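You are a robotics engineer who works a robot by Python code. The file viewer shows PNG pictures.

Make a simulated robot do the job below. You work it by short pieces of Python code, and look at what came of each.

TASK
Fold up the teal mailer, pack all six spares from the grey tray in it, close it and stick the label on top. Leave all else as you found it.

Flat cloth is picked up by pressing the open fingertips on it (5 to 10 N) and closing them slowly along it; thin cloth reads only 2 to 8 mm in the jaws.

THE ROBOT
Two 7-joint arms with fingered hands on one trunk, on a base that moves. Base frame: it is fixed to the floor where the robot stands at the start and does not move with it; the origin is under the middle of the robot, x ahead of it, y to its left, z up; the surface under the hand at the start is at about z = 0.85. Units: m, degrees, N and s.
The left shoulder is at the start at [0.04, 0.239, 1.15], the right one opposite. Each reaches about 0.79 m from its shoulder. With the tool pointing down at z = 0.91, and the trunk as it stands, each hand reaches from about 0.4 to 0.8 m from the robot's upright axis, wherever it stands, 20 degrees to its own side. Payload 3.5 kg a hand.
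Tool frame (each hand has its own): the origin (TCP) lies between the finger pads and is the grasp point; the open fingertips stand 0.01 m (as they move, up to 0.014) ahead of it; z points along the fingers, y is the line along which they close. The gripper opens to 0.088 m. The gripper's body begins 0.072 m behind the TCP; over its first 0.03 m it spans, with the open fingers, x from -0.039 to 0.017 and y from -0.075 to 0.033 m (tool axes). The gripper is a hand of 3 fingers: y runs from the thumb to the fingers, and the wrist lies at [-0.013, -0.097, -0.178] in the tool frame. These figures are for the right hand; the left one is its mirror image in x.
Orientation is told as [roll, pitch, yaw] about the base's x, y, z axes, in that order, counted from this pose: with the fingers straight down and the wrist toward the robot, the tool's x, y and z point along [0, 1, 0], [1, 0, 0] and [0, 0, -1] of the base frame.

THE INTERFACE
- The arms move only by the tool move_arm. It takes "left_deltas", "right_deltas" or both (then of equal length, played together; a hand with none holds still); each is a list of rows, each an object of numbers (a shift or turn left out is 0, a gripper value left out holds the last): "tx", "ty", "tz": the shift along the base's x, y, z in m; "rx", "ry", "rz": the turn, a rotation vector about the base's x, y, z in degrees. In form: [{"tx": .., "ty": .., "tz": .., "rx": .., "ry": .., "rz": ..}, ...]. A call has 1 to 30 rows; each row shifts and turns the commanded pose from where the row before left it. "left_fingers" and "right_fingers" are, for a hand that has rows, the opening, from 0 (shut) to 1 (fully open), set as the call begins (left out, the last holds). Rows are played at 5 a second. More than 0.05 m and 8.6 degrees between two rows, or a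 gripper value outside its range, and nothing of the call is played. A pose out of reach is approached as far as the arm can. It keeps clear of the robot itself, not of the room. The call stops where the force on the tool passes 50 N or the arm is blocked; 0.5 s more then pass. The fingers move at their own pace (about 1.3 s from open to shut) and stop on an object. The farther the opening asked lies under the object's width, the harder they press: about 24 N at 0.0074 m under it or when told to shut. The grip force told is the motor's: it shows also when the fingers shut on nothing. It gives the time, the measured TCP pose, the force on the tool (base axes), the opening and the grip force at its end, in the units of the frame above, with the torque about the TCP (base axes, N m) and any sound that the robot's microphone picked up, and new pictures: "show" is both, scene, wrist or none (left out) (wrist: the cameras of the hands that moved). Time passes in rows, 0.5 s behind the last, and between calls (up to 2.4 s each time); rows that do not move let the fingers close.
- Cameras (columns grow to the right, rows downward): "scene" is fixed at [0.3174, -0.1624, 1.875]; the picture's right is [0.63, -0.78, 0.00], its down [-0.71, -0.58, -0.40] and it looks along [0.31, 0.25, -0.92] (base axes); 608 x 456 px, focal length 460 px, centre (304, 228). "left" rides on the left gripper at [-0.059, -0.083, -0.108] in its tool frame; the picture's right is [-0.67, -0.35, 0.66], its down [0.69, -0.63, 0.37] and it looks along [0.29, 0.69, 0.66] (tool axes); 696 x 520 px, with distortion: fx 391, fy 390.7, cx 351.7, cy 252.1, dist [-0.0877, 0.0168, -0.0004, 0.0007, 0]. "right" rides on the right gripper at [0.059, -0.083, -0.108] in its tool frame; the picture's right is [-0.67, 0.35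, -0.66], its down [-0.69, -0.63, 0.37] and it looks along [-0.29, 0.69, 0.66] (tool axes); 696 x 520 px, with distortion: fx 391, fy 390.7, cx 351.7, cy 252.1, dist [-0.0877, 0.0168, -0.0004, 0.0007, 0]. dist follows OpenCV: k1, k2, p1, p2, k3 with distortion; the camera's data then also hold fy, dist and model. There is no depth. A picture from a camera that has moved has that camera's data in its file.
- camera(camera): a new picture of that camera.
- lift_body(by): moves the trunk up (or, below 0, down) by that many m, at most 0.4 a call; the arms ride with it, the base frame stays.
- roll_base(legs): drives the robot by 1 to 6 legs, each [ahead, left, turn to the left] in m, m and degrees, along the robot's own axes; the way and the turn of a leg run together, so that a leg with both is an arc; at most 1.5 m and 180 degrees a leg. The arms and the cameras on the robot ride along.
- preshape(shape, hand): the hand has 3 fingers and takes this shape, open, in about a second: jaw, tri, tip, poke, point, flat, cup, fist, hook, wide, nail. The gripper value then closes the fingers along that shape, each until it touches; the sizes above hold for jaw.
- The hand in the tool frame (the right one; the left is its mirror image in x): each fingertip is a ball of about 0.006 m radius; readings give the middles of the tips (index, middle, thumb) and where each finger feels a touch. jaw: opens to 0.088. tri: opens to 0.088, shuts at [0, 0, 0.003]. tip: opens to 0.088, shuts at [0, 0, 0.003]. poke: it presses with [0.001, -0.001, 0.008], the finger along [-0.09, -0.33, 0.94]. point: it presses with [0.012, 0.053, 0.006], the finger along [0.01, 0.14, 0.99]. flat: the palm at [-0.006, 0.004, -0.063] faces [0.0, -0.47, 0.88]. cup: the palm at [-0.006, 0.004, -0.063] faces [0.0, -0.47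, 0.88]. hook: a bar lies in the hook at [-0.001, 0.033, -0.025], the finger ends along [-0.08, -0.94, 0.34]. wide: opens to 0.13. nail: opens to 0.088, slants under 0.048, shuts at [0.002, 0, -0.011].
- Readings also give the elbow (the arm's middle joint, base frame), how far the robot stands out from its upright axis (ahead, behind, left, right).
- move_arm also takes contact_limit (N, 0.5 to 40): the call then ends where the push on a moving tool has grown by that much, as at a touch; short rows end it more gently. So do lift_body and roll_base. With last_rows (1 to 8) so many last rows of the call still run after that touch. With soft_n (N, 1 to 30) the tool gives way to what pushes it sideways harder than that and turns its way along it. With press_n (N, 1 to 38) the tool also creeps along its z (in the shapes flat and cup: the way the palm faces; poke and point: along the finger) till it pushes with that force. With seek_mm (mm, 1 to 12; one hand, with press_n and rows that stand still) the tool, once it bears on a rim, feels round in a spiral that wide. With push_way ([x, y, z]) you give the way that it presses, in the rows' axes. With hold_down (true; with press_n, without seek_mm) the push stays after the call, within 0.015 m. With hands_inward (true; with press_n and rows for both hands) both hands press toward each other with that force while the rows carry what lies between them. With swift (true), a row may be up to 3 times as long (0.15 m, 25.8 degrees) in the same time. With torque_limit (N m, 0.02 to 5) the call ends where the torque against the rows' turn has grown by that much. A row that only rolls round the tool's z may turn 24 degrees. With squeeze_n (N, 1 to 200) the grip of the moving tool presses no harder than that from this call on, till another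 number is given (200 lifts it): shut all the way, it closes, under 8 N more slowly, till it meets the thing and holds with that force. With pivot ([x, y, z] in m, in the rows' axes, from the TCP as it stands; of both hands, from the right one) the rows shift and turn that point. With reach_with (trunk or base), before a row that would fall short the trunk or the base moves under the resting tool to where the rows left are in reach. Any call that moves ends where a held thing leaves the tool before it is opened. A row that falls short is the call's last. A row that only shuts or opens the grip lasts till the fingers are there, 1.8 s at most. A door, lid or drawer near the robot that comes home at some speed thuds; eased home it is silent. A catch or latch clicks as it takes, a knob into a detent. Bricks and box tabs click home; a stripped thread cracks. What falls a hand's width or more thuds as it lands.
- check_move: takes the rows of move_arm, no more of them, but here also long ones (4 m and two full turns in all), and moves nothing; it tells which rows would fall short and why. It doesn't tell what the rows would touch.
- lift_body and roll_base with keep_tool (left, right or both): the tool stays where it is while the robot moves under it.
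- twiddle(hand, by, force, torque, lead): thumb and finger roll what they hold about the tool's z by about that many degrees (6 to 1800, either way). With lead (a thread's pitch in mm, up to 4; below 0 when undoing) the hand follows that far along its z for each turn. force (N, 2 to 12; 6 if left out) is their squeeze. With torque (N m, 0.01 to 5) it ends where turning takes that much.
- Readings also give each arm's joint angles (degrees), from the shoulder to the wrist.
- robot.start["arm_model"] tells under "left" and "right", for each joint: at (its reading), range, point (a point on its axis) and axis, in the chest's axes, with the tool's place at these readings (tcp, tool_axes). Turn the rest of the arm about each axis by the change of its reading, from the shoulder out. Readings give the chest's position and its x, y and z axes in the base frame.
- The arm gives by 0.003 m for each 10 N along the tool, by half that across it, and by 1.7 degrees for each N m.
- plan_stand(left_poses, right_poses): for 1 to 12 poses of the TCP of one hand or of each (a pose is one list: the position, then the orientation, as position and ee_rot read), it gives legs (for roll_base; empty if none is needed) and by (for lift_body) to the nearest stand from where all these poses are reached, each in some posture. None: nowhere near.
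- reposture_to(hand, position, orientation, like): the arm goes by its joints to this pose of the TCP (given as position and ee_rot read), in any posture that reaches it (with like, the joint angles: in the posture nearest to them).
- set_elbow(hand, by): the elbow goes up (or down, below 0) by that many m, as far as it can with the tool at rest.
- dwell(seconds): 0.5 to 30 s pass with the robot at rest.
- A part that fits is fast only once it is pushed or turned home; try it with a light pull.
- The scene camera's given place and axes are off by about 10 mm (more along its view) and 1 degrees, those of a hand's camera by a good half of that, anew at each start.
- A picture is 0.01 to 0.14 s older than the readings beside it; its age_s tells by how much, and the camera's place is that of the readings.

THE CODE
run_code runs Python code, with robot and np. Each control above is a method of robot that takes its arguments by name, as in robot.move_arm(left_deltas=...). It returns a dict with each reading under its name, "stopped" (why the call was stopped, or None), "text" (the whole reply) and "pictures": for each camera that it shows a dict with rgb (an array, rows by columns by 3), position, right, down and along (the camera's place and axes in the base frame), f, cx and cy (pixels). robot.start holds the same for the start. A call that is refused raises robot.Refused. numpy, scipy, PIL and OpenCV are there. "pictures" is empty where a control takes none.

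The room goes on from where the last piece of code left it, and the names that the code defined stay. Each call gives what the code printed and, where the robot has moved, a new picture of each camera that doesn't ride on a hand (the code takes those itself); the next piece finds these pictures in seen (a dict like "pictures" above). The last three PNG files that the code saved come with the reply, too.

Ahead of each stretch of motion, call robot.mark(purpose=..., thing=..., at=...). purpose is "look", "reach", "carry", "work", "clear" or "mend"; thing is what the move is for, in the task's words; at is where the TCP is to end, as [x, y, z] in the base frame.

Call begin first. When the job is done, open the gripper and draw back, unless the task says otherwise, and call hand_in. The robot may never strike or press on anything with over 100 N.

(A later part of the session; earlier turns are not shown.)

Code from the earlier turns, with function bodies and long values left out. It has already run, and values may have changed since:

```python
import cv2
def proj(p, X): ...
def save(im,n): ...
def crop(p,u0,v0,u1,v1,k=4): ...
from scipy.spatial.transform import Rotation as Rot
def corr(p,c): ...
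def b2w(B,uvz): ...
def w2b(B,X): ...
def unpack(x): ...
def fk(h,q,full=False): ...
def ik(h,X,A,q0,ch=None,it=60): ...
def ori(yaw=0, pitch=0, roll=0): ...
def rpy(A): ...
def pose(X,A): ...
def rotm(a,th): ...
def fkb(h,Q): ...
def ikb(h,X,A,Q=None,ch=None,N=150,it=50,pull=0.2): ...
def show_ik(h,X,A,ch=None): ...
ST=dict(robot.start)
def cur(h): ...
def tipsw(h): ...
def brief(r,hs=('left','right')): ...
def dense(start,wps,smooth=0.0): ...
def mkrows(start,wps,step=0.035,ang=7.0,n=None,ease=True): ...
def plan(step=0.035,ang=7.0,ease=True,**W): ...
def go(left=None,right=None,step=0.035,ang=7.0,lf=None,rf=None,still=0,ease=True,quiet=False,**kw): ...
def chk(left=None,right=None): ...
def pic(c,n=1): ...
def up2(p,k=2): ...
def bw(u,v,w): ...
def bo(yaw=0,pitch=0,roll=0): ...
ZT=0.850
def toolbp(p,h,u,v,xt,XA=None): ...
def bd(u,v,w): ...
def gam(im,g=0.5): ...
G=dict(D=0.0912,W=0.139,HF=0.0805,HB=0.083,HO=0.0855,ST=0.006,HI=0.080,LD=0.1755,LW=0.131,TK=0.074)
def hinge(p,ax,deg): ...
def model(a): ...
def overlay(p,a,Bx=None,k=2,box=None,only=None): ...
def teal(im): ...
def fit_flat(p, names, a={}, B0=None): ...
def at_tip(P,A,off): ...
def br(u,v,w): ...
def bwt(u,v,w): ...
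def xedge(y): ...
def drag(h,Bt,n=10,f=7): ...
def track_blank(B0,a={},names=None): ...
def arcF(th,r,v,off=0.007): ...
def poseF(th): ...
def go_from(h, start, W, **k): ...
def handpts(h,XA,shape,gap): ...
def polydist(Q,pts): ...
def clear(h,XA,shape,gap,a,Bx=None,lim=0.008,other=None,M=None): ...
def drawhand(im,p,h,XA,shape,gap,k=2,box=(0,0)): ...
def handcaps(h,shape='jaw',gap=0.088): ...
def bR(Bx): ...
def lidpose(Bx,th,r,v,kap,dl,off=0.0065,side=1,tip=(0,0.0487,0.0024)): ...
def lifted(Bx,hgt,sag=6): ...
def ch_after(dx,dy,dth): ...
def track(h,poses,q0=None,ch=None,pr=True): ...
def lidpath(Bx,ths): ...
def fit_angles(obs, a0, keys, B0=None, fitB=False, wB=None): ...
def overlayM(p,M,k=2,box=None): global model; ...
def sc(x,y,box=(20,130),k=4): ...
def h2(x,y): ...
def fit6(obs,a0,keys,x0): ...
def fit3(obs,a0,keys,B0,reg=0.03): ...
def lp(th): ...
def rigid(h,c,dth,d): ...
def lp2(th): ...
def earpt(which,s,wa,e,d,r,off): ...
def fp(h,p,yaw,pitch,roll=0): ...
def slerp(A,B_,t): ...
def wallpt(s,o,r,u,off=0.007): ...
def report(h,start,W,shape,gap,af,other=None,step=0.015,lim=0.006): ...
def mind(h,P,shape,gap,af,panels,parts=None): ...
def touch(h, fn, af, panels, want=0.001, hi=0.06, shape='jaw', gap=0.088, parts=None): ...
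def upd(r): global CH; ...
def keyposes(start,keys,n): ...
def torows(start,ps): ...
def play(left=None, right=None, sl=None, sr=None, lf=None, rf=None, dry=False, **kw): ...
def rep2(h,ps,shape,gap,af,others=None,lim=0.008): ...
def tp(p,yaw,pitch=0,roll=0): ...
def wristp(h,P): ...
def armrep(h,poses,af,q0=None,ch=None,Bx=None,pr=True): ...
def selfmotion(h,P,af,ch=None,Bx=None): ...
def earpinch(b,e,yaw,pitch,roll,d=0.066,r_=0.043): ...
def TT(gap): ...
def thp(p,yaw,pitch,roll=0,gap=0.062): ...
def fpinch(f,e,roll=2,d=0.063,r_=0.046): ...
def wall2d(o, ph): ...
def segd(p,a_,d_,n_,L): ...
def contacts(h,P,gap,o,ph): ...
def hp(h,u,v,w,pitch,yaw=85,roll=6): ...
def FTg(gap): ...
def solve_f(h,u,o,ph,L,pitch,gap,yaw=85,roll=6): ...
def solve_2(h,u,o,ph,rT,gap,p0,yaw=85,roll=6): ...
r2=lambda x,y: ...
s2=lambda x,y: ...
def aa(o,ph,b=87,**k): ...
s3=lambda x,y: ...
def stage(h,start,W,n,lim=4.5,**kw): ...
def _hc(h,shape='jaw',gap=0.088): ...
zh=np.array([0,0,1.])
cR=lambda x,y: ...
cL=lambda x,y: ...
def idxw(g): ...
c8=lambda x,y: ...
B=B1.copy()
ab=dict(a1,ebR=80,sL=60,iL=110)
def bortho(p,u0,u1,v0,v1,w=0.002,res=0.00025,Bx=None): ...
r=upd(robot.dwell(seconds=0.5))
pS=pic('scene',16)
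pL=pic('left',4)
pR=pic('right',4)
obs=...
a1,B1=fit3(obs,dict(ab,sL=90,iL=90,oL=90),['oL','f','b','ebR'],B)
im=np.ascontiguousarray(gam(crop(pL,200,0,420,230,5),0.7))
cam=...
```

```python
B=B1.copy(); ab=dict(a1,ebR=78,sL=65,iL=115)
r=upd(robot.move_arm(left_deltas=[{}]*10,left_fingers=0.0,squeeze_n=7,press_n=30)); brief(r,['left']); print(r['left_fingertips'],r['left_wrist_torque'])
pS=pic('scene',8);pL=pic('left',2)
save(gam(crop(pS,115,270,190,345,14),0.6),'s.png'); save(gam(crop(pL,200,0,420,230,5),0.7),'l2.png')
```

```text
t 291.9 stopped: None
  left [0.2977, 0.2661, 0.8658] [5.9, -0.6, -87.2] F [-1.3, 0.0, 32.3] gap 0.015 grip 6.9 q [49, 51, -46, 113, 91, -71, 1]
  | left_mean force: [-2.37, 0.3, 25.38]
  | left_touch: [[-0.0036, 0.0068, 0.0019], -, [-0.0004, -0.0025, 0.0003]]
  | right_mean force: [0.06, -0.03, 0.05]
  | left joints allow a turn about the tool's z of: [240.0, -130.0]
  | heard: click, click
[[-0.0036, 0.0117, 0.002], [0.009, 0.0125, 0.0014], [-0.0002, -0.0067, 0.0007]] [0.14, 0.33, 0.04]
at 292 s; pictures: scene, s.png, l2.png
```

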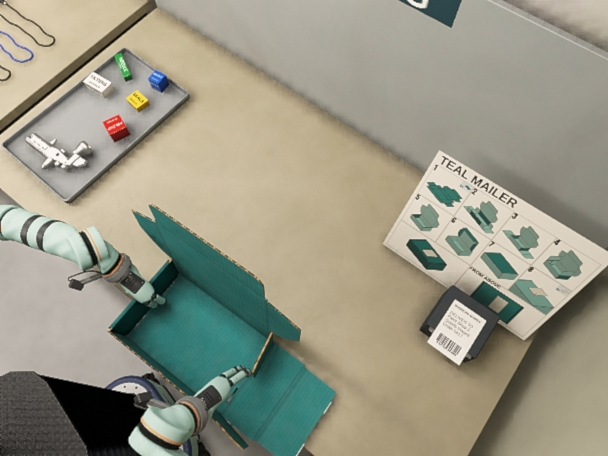

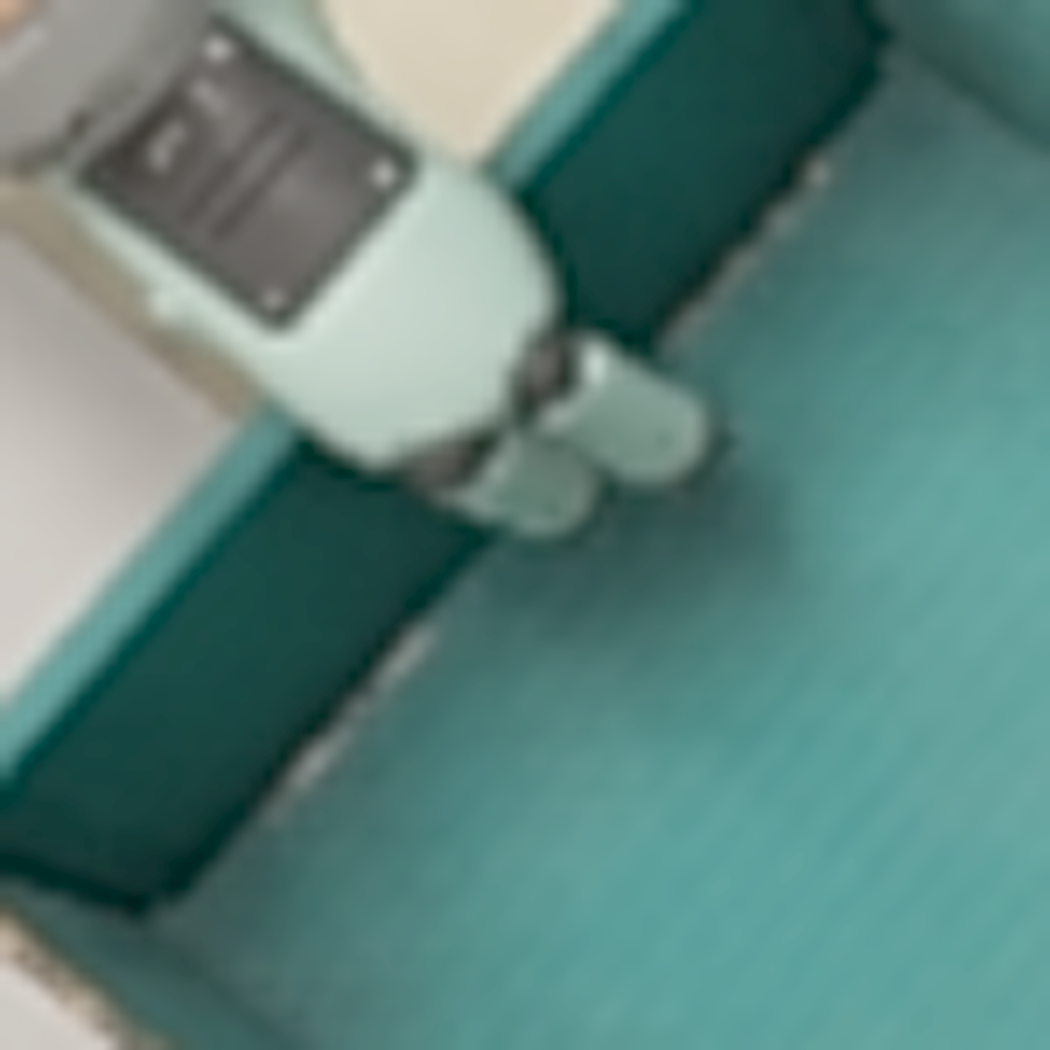

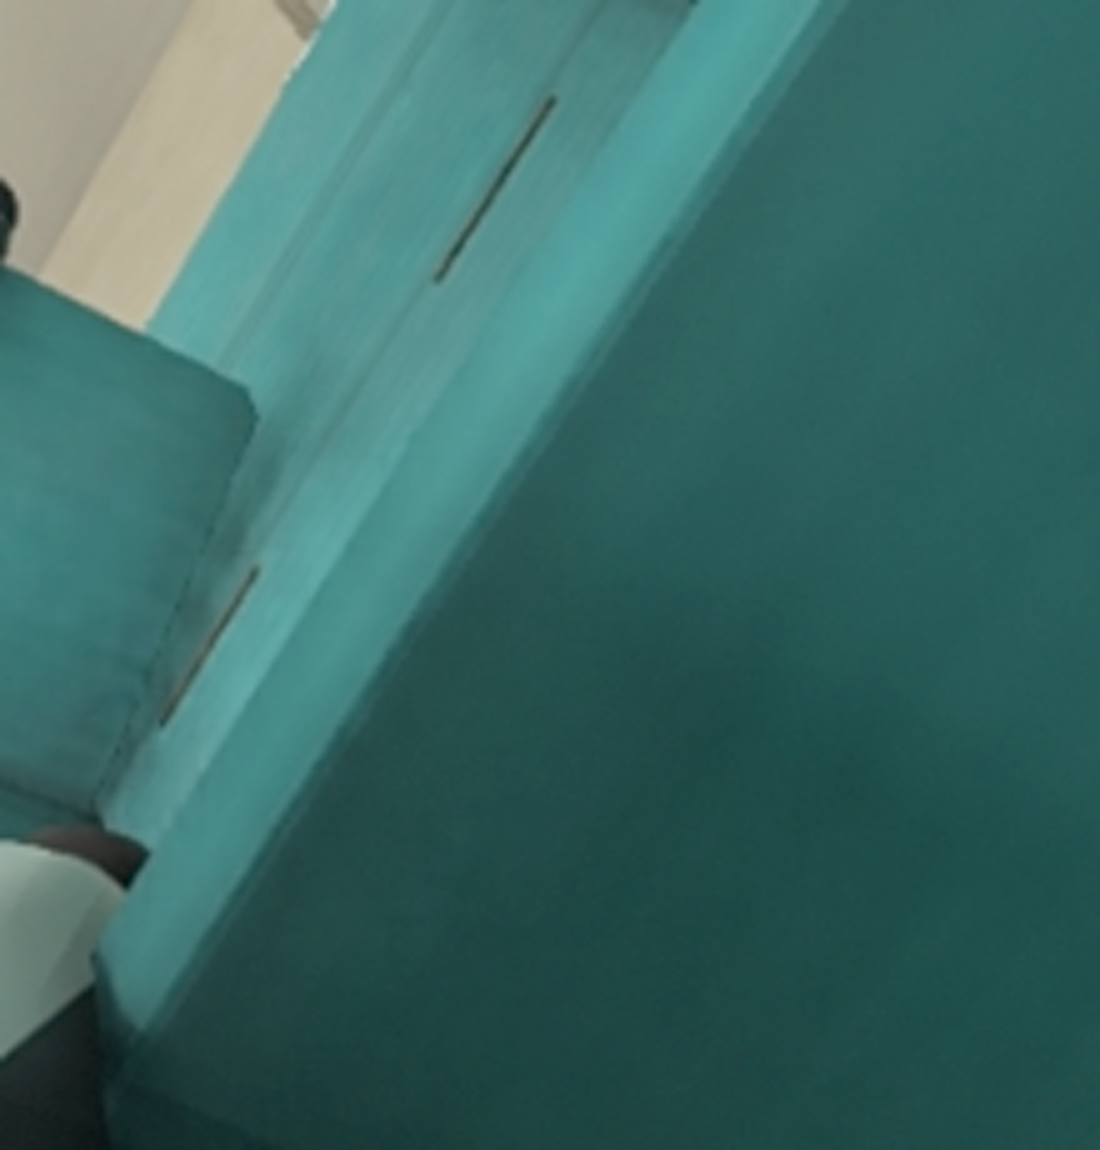

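```python
G.update(W=0.1417,HO=0.085,ST=0.0066,HI=0.082,LW=0.1325); Wd=G['W']; HO,STp,HI=0.085,0.0066,0.082; EH=0.139
def model(a):
    g=lambda k:a.get(k,0); D,W=G['D'],G['W']; out={}
    def add(n,T,pts): 
        p=np.array([[x,y,0,1] for x,y in pts])@T.T; out[n]=p[:,:3]+[0,0,ZT+0.0012]
    I=np.eye(4); add('base',I,[(-D,-W),(D,-W),(D,W),(-D,W)]); e=EH
    Tf=hinge([-D,0,0],[0,1,0],g('f')); f=-D-G['HF']
    add('front',Tf,[(-D,-e),(f,-e),(f,-0.011),(f+0.008,0),(f,0.011),(f,e),(-D,e)])
    Tb=hinge([D,0,0],[0,-1,0],g('b')); b=D+G['HB']; add('back',Tb,[(D,-e),(b,-e),(b,e),(D,e)])
    Tl=Tb@hinge([b,0,0],[0,-1,0],g('l')); l=b+G['LD'];LW=G['LW']; add('lid',Tl,[(b,-LW),(l,-LW),(l,LW),(b,LW)])
    Tt=Tl@hinge([l,0,0],[0,-1,0],g('t')); t=l+G['TK']; w=LW-0.005
    add('tuck',Tt,[(l,-w),(t-0.02,-w),(t-0.006,-w+0.006),(t,-w+0.02),(t,w-0.02),(t-0.006,w-0.006),(t-0.02,w),(l,w)])
    for s,n in((1,'L'),(-1,'R')):
        add('ef'+n,Tf@hinge([0,s*e,0],[s,0,0],g('ef'+n)),[(-D-0.002,s*e),(-D-0.003,s*(e+.087)),(-0.1545,s*(e+.087)),(-0.166,s*(e+.065)),(f+0.0025,s*e)])
        add('eb'+n,Tb@hinge([0,s*e,0],[s,0,0],g('eb'+n)),[(D+0.002,s*e),(D+0.003,s*(e+.087)),(0.1548,s*(e+.087)),(0.166,s*(e+.065)),(b-0.004,s*e)])
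        k=LW-0.131
        add('d'+n,Tl@hinge([0,s*LW,0],[s,0,0],g('d'+n)),[(b+0.002,s*LW),(0.18,s*(0.15+k)),(0.192,s*(0.167+k)),(0.215,s*(0.185+k)),(0.249,s*(0.2035+k)),(0.316,s*(0.2035+k)),(l-0.005,s*LW)])
        T1=hinge([0,s*W,0],[s,0,0],g('o'+n)); o=W+G['HO']; add('o'+n,T1,[(-D,s*W),(-D-0.001,s*o),(D+0.001,s*o),(D,s*W)])
        T2=T1@hinge([0,s*o,0],[s,0,0],g('s'+n)); o2=o+G['ST']; T3=T2@hinge([0,s*o2,0],[s,0,0],g('i'+n)); o3=o2+G['HI']
        add('i'+n,T3,[(-0.088,s*o2),(-0.084,s*o3),(0.084,s*o3),(0.088,s*o2)])
        for k,(u0,u1) in enumerate([(-0.066,-0.0295),(0.0295,0.066)]): add(f'slot{k}'+n,I,[(u0,s*(W-.009)),(u1,s*(W-.009)),(u1,s*(W-.004)),(u0,s*(W-.004))])
    return out
pS=pic('scene',4);pL=pic('left',2);pR=pic('right',2)
B=B+[0,-0.0025,0]; ab.update(sL=90,iL=90,oL=90,efL=90,ebL=90,dL=0,f=84,b=86,ebR=76)
save(overlay(pS,ab,B,4,(80,170,380,456)),'s.png'); save(overlay(pL,ab,B,2),'l.png'); save(overlay(pR,ab,B,2),'r.png')
```

```text
at 292 s; pictures: s.png, l.png, r.png
```

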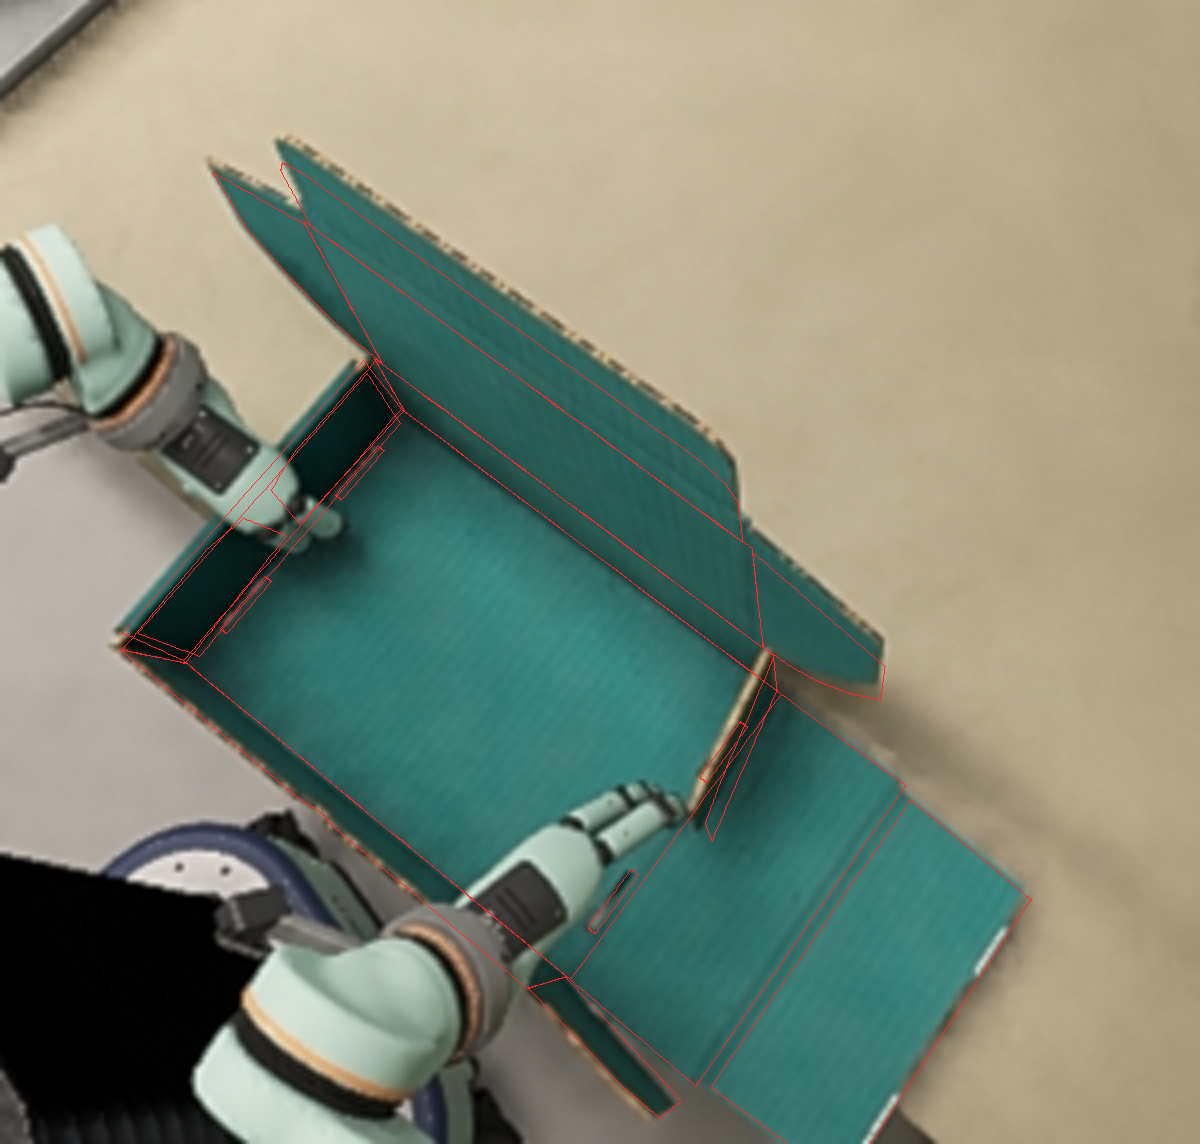

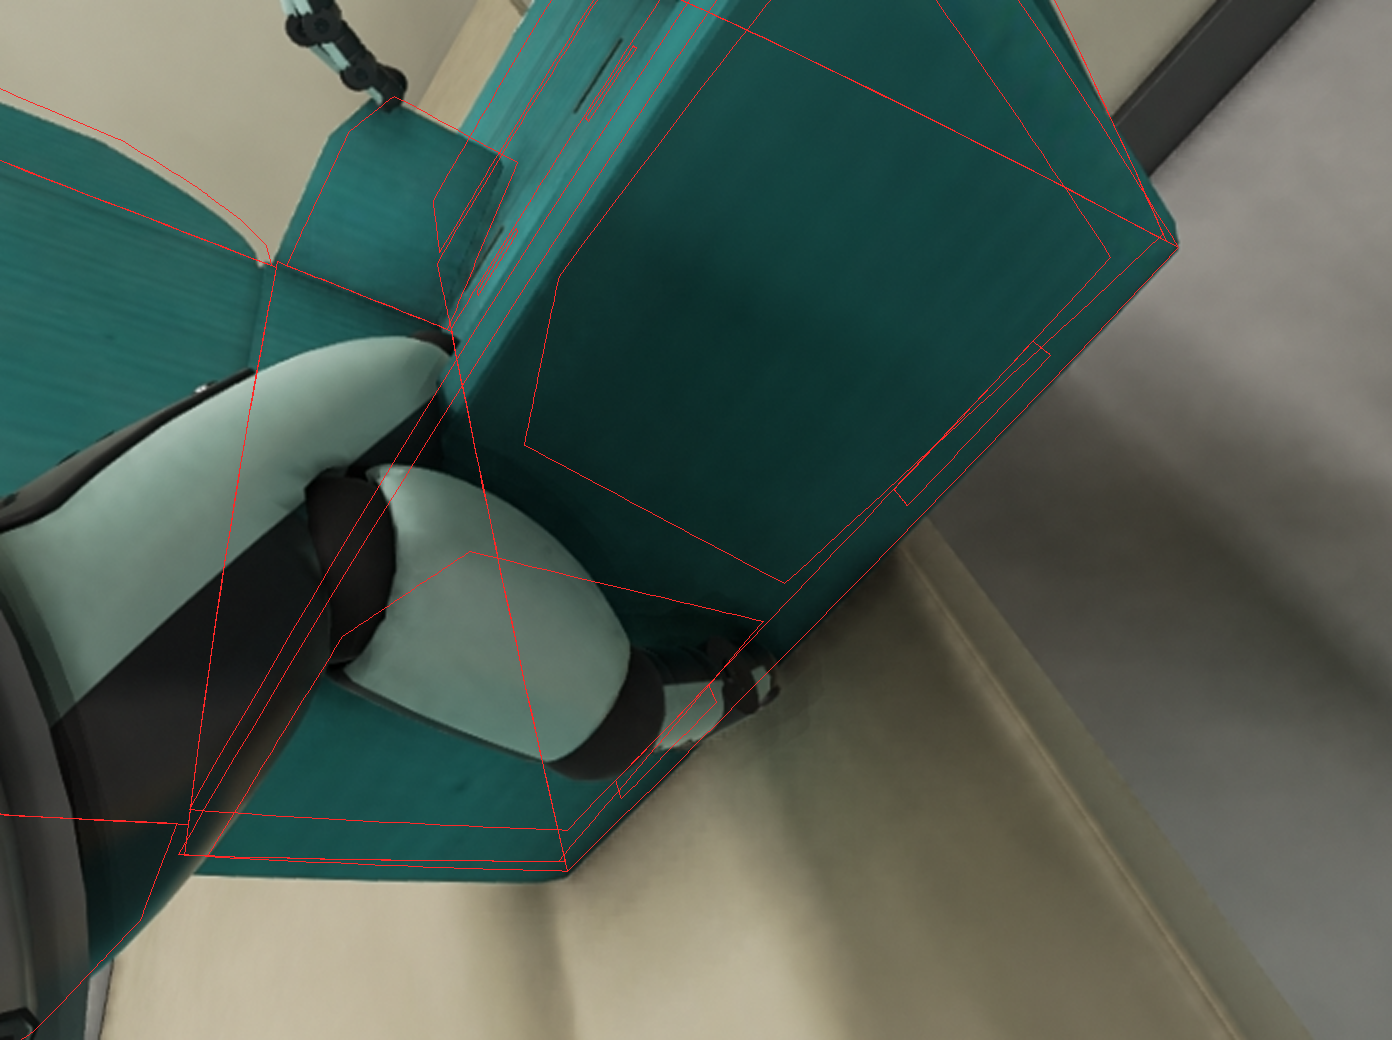

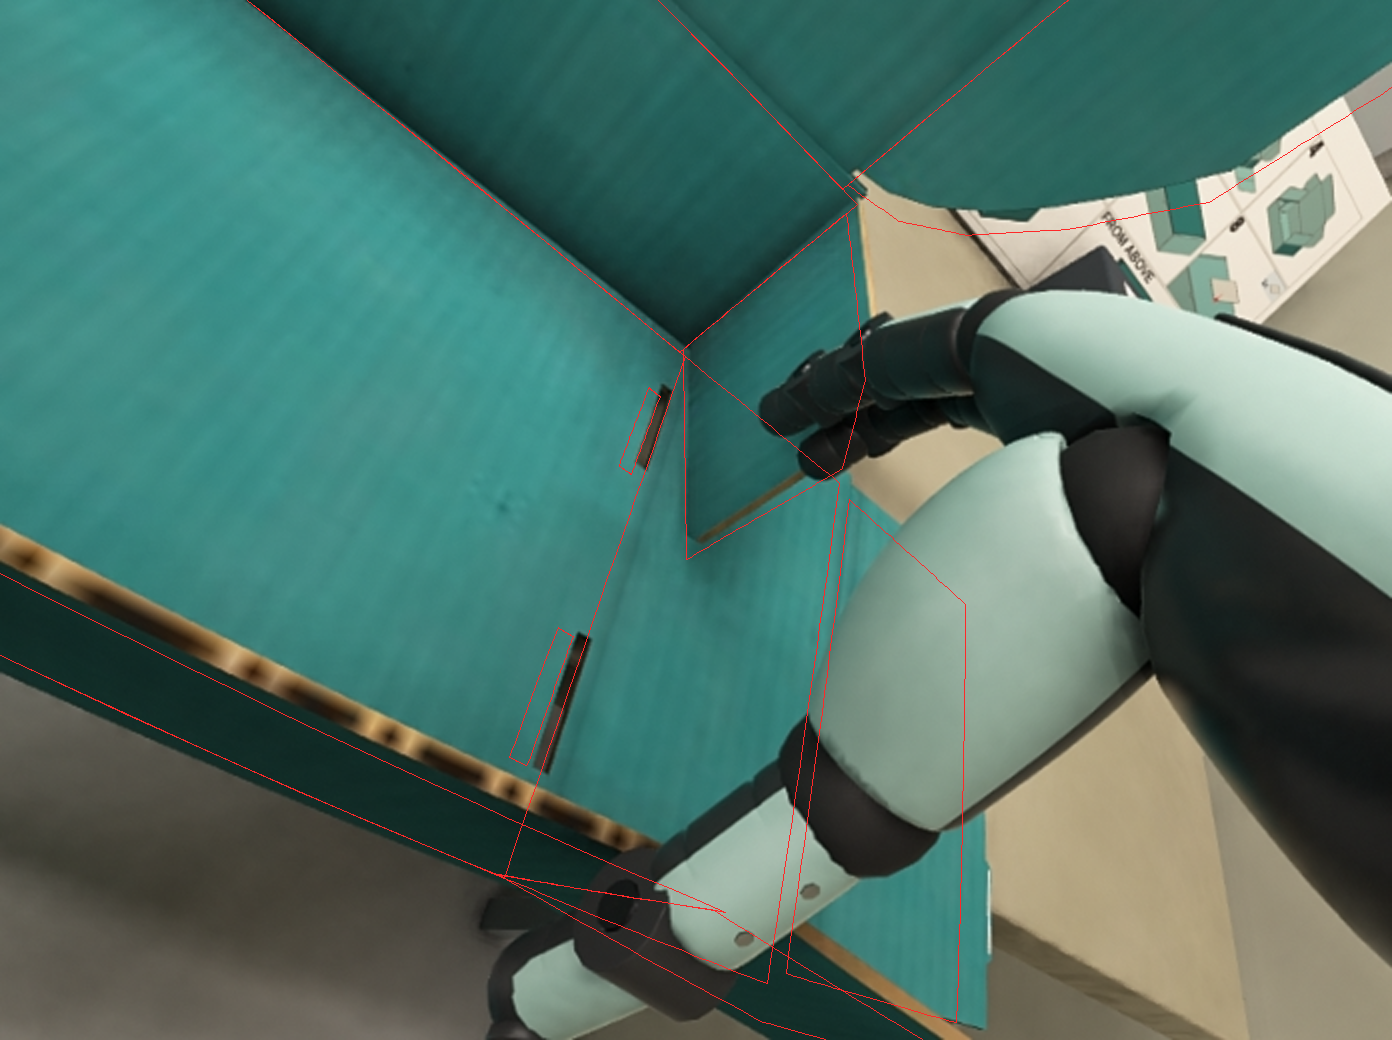

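```python
B=B+[0.001,-0.001,0]; uh=bw(1,0,0)-bw(0,0,0); vh=bw(0,1,0)-bw(0,0,0)
print(w2b(B,cur('right')[0]),w2b(B,np.array(tipsw('right'))))
gS=0.045; TTs=np.array([0,-0.0285,0.002]); IT=np.array([0.005,0.0285,0.003])
def earc(which,e,d,r=0.052,off=0.0075,wa=None):
    wa=wa or (84.5 if which=='f' else 85.5); p=earpt(which,-1,wa,e,d,r,off); p[1]-=0.001; return p
As=bo(0,0,0)
def thpose(e,off=0.0075): p=earc('f',e,0.068,off=off); return at_tip(bw(p[0],p[1],0.055),As,TTs)
Pin=thpose(-7,0.016); Wsw=[thpose(e) for e in (-5,15,35,55,72,90)]+[(bw(0,-0.115,0.056),As)]
Pfin=[(bw(0,-0.095,0.051),As),(bw(0,-0.080,0.046),As),(bw(0,-0.072,0.044),As)]
for e,P in zip((-7,-5,15,35,55,72,90,112),[Pin]+Wsw):
    a_=dict(ab,efR=e,ebR=76 if e<72 else e); print(e,w2b(B,P[0]).round(3),'idx',w2b(B,P[0]+P[1]@IT).round(3),clear('right',P,'wide',gS,a_))
for e in (150,160,165,168): print(e,earc('f',e,0.07).round(4),earc('b',e,0.075).round(4))
print(clear('right',Pfin[-1],'wide',0.129,dict(ab,efR=165,ebR=165)))
X,A=cur('right'); Wap=[(X-0.022*uh-0.012*vh,A),(Pin[0]+0.01*zh+0.01*vh,As),Pin]
armrep('right',Wap+Wsw+Pfin,ab); chk(right=Wap+Wsw+Pfin)
```

```text
[-0.05544836 -0.1251891   0.9223    ] [[ 0.00500152 -0.13275535  0.92720551]
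 [ 0.00340074 -0.14671831  0.92565212]
 [-0.11593503 -0.11213912  0.92891739]]
-7 [-0.092 -0.205  0.907] idx [-0.063 -0.2    0.904] {'thm/efR': 5, 'ttip/efR': 7}
-5 [-0.081 -0.206  0.907] idx [-0.053 -0.201  0.904] {'thm/efR': -3, 'ttip/efR': -1}
15 [-0.057 -0.207  0.907] idx [-0.029 -0.202  0.904] {'thm/efR': -3, 'ttip/efR': -1}
35 [-0.035 -0.199  0.907] idx [-0.006 -0.194  0.904] {'thm/efR': -3, 'ttip/efR': -1}
55 [-0.017 -0.184  0.907] idx [ 0.012 -0.179  0.904] {'thm/efR': -2, 'ttip/efR': 0}
72 [-0.006 -0.167  0.907] idx [ 0.023 -0.162  0.904] {'thm/efR': -2, 'ttip/efR': 0, 'idx/ebR': -7, 'itip/ebR': -6, 'mtip/ebR': 7}
90 [ 0.    -0.147  0.907] idx [ 0.029 -0.142  0.904] {'thm/efR': -1, 'ttip/efR': 1, 'idx/ebR': -4, 'itip/ebR': -3}
112 [ 0.    -0.115  0.906] idx [ 0.029 -0.11   0.903] {'thm/efR': -5, 'ttip/efR': -3, 'idx/ebR': -4, 'itip/ebR': -4, 'mtip/ebR': 3, 'mid/ebR': 1}
150 [-0.0549 -0.0821  0.0567] [ 0.0514 -0.0778  0.0563]
160 [-0.0653 -0.0758  0.0557] [ 0.0627 -0.0711  0.0554]
165 [-0.0709 -0.0733  0.0552] [ 0.0687 -0.0685  0.0549]
168 [-0.0744 -0.0721  0.0549] [ 0.0724 -0.0672  0.0546]
{'thm/efR': 8, 'ttip/efR': 1, 'idx/ebR': 0, 'itip/ebR': -1, 'mtip/ebR': -4, 'mid/ebR': -5}
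   [ 0.226 -0.018  0.922] [ 65  73 -64 136  71 -93 110] err 0.0 mar 8 elb [-0.   -0.27  1.13] front 140 table 242
   [ 0.215 -0.076  0.917] [ 56  88 -59 134  67 -66  80] err 0.0 mar 10 elb [-0.08 -0.29  1.16] efR 144 table 243
   [ 0.216 -0.086  0.907] [ 54  88 -59 133  65 -63  78] err 0.0 mar 11 elb [-0.08 -0.3   1.16] efR 136 table 235
   [ 0.226 -0.087  0.907] [ 55  87 -59 131  66 -63  77] err 0.0 mar 13 elb [-0.07 -0.29  1.15] efR 131 table 229
   [ 0.25  -0.086  0.907] [ 57  83 -60 126  68 -64  74] err 0.0 mar 18 elb [-0.06 -0.29  1.14] efR 123 table 218
   [ 0.272 -0.077  0.907] [ 59  78 -60 122  70 -66  74] err 0.0 mar 22 elb [-0.04 -0.28  1.13] efR 117 table 208
   [ 0.29  -0.062  0.907] [ 62  74 -61 119  70 -69  75] err 0.0 mar 25 elb [-0.02 -0.27  1.12] efR 115 table 202
   [ 0.3   -0.044  0.907] [ 63  70 -61 118  70 -72  77] err 0.0 mar 26 elb [ 0.   -0.26  1.12] efR 113 table 199
   [ 0.304 -0.023  0.907] [ 65  66 -62 117  70 -76  81] err 0.0 mar 27 elb [ 0.02 -0.25  1.11] front 110 table 198
   [0.303 0.008 0.906] [ 67  62 -63 118  69 -81  87] err 0.0 mar 26 elb [ 0.04 -0.24  1.1 ] front 108 table 197
   [0.302 0.028 0.901] [ 67  58 -64 118  68 -84  90] err 0.0 mar 26 elb [ 0.05 -0.23  1.1 ] front 103 table 193
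   [0.301 0.043 0.896] [ 68  56 -65 118  67 -86  93] err 0.0 mar 26 elb [ 0.06 -0.22  1.09] front 98 table 188
   [0.3   0.051 0.894] [ 68  54 -66 118  67 -87  94] err 0.0 mar 26 elb [ 0.06 -0.22  1.09] front 96 table 186
every row is in reach
right fingertips at the last pose, as now bent (base frame): [[0.363, 0.059, 0.899], [0.365, 0.045, 0.898], [0.241, 0.048, 0.9]]
at 292 s; pictures: scene
```

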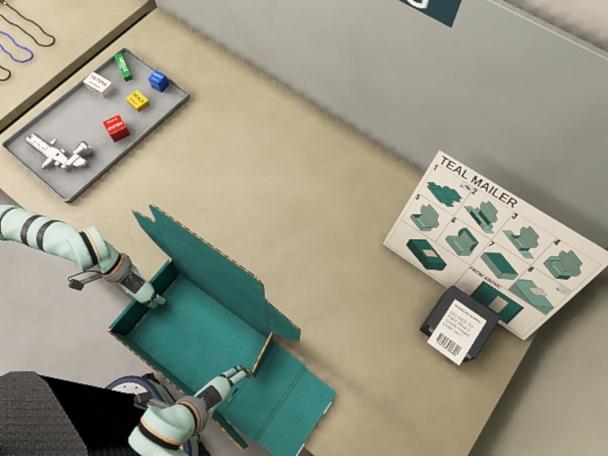

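```python
XL,AL=cur('left'); PLh=(XL+0.003*zh-0.0015*vh,Rot.from_rotvec(np.radians(1.0)*uh).as_matrix()@AL)
print(rpy(PLh[1]))
robot.mark(purpose='reach',thing='teal mailer right front ear',at=Pin[0].tolist())
r=play(left=keyposes(cur('left'),[(2,PLh)],7),right=keyposes(cur('right'),[(1.3,Wap[0]),(5,Wap[1]),(7,Wap[2])],7),rf=0.346,squeeze_n=14); Rcmd=Pin
print(r['right_fingertips'],w2b(B,np.array(tipsw('right'))))
ok=(not r['stopped']) and np.linalg.norm(r['right_force'])<3
if ok:
    robot.mark(purpose='work',thing='teal mailer right ears',at=Wsw[-1][0].tolist())
    ps=keyposes(Pin,[(1,Wsw[0]),(3,Wsw[1]),(5,Wsw[2]),(7,Wsw[3]),(9,Wsw[4]),(11,Wsw[5])],11)
    r=play(right=ps,sr=Pin); Rcmd=Wsw[5]
pS=pic('scene',4);pR=pic('right',2)
a_=dict(ab,efR=92,ebR=92)
save(overlay(pS,a_,B,4,(80,170,380,456)),'s.png'); save(overlay(pR,a_,B,2),'r.png')
```

```text
[  5.89781412   0.39999761 -87.19999618]
left rows 7 max step 0.002 0.5
right rows 7 max step 0.019 3.2
t 294.4 stopped: None
  left [0.2982, 0.2656, 0.8662] [6.0, 0.5, -87.3] F [-2.6, 1.8, 22.9] gap 0.0124 grip 13.7 q [50, 51, -47, 113, 91, -72, 2]
  right [0.2178, -0.0856, 0.9081] [0.0, 0.1, 2.9] F [-0.6, -0.2, 0.2] gap 0.0449 grip 0.0 q [54, 89, -60, 133, 65, -62, 78]
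  | left_touch: [[-0.0042, 0.0065, 0.0024], [0.0091, 0.0068, 0.0023], [0.0, -0.0034, 0.0012]]
  | left joints allow a turn about the tool's z of: [240.0, -130.0]
  | right joints allow a turn about the tool's z of: [60.0, -290.0]
   miss left [ 0.4  1.  -2.6] 0.2
   miss right [2.3 0.3 1.1] 0.1
[[0.0047, 0.0274, 0.0043], [-0.0079, 0.0281, 0.003], [0.0003, -0.0288, 0.0024]] [[-0.06203834 -0.19967     0.90375218]
 [-0.06134162 -0.21227031  0.90505096]
 [-0.11823687 -0.20404524  0.90575027]]
right rows 11 max step 0.012 0.0
t 297.1 stopped: None
  right [0.3054, -0.0245, 0.9085] [0.0, 0.1, 2.9] F [-0.3, -0.3, 0.5] gap 0.0441 grip 0.1 q [65, 67, -63, 118, 70, -75, 80]
  | left_touch: [[-0.005, 0.006, 0.0023], [0.0086, 0.0073, 0.0019], [0.0002, -0.0035, 0.001]]
  | right_touch: [-, -, [0.007, -0.035, -0.0225]]
  | right joints allow a turn about the tool's z of: [60.0, -140.0]
   miss right [ 1.2 -1.2  1.5] 0.1
at 297 s; pictures: scene, s.png, r.png
```

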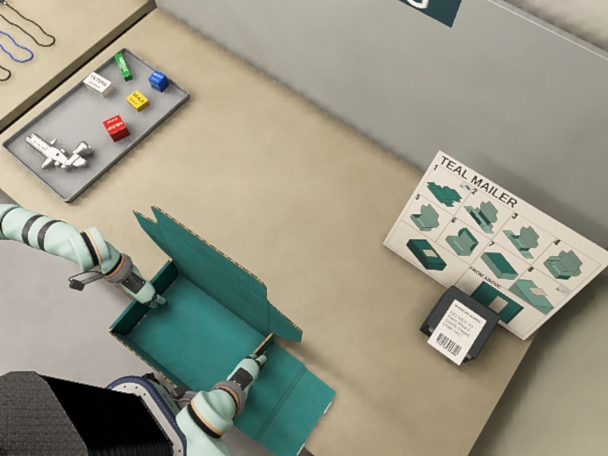

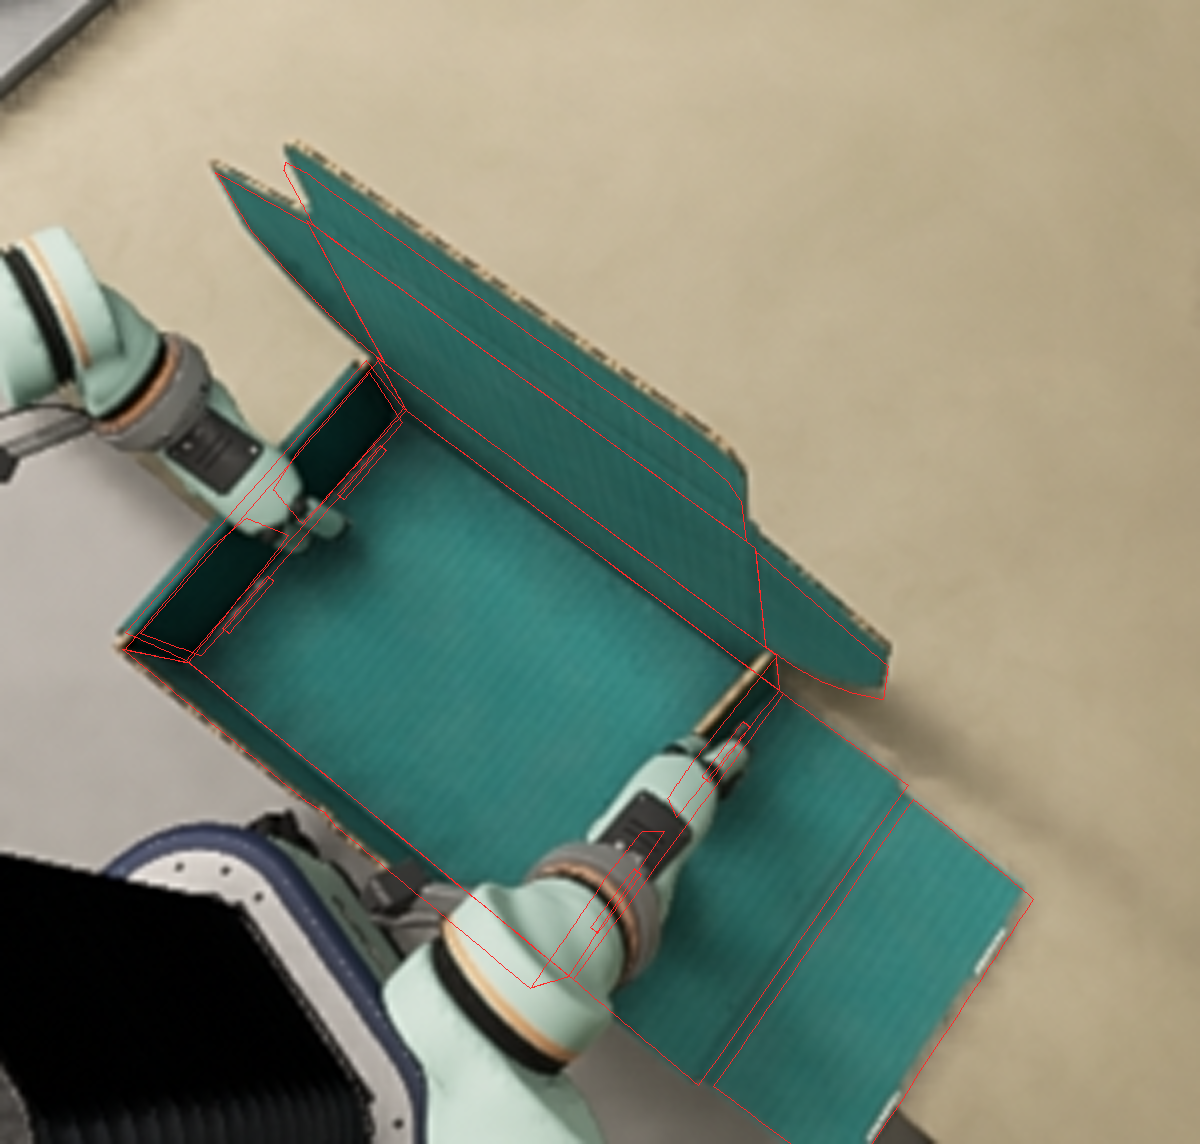

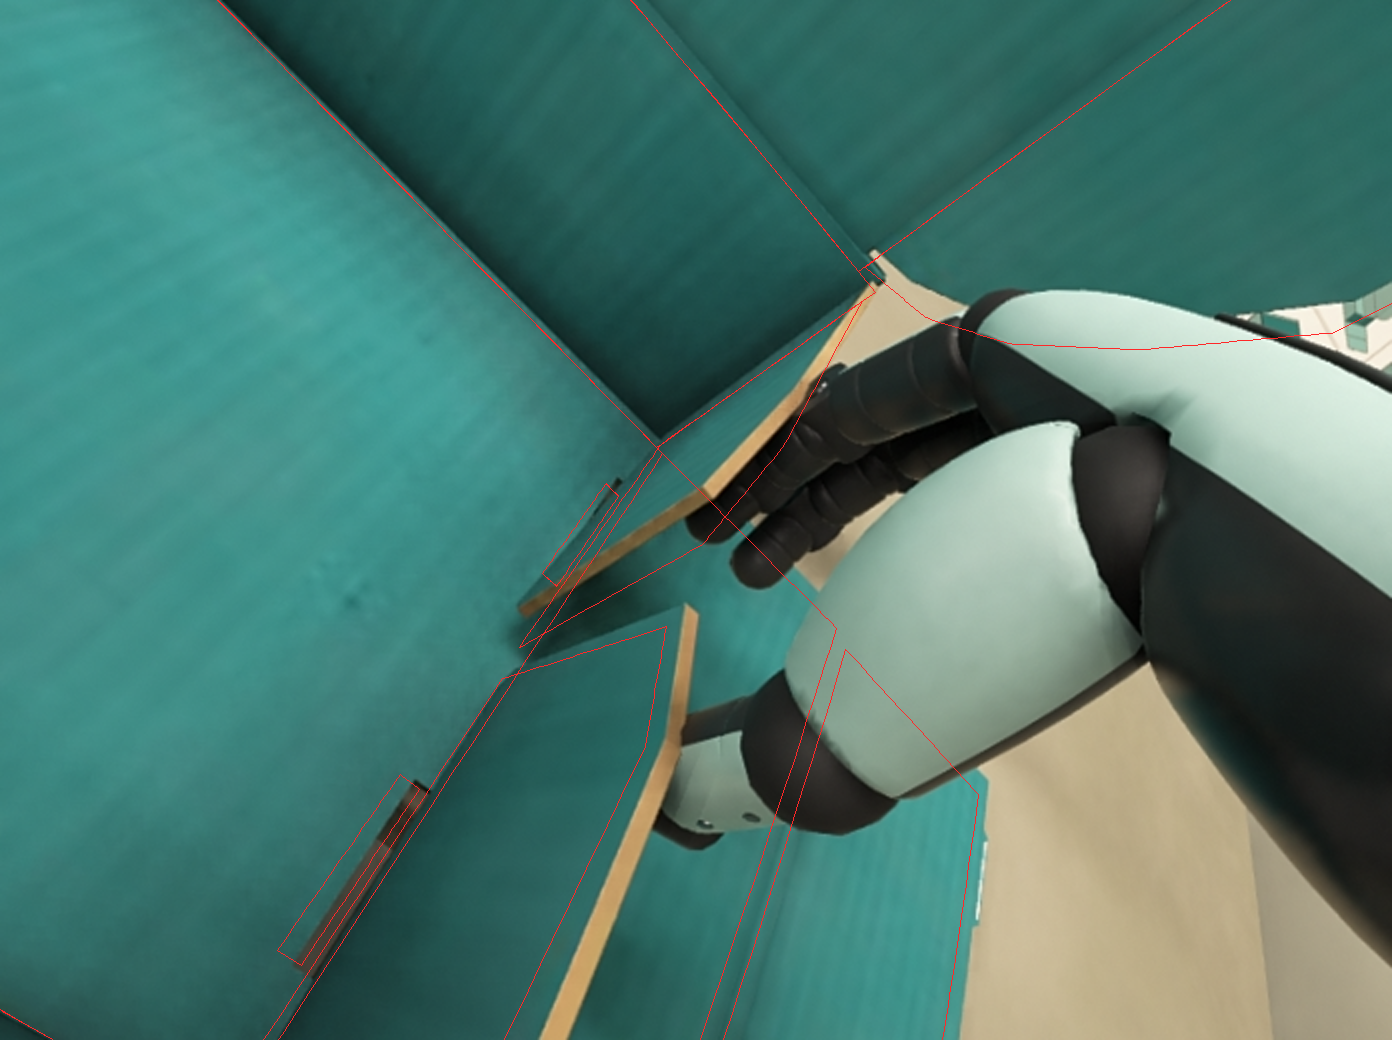

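```python
Wf=[(bw(0,-0.118,0.057),As),(bw(0,-0.097,0.053),As),(bw(0,-0.082,0.049),As),(bw(0,-0.074,0.047),As)]
robot.mark(purpose='work',thing='teal mailer right ears',at=Wf[-1][0].tolist())
r=play(right=keyposes(Rcmd,[(2,Wf[0]),(4,Wf[1]),(6,Wf[2]),(8,Wf[3])],8),sr=Rcmd,rf=1.0); Rcmd=Wf[-1]; print(r['right_fingertips'],r['left_force'])
pS=pic('scene',4);pR=pic('right',2)
a_=dict(ab,efR=164,ebR=164)
save(overlay(pS,a_,B,4,(80,170,380,456)),'s.png'); save(overlay(pR,a_,B,2),'r.png')
```

```text
right rows 8 max step 0.014 0.0
t 299.3 stopped: None
  right [0.3032, 0.0489, 0.8959] [0.0, 0.1, 2.9] F [-0.1, -0.2, 0.5] gap 0.1298 grip 0.1 q [69, 56, -67, 119, 67, -85, 94]
  | left_touch: [[-0.0056, 0.0071, 0.0019], [0.0099, 0.0067, 0.0024], [-0.0012, -0.0028, 0.0012]]
  | right_touch: [[0.0094, 0.0798, -0.0136], -, [0.0076, -0.079, -0.0167]]
  | right joints allow a turn about the tool's z of: [50.0, -160.0]
   miss right [ 2.7 -0.3 -1.1] 0.1
[[0.0068, 0.0744, -0.016], [-0.0086, 0.0712, -0.0108], [0.0048, -0.0721, -0.0146]] [-2.3, 0.9, 20.7]
at 300 s; pictures: scene, s.png, r.png
```

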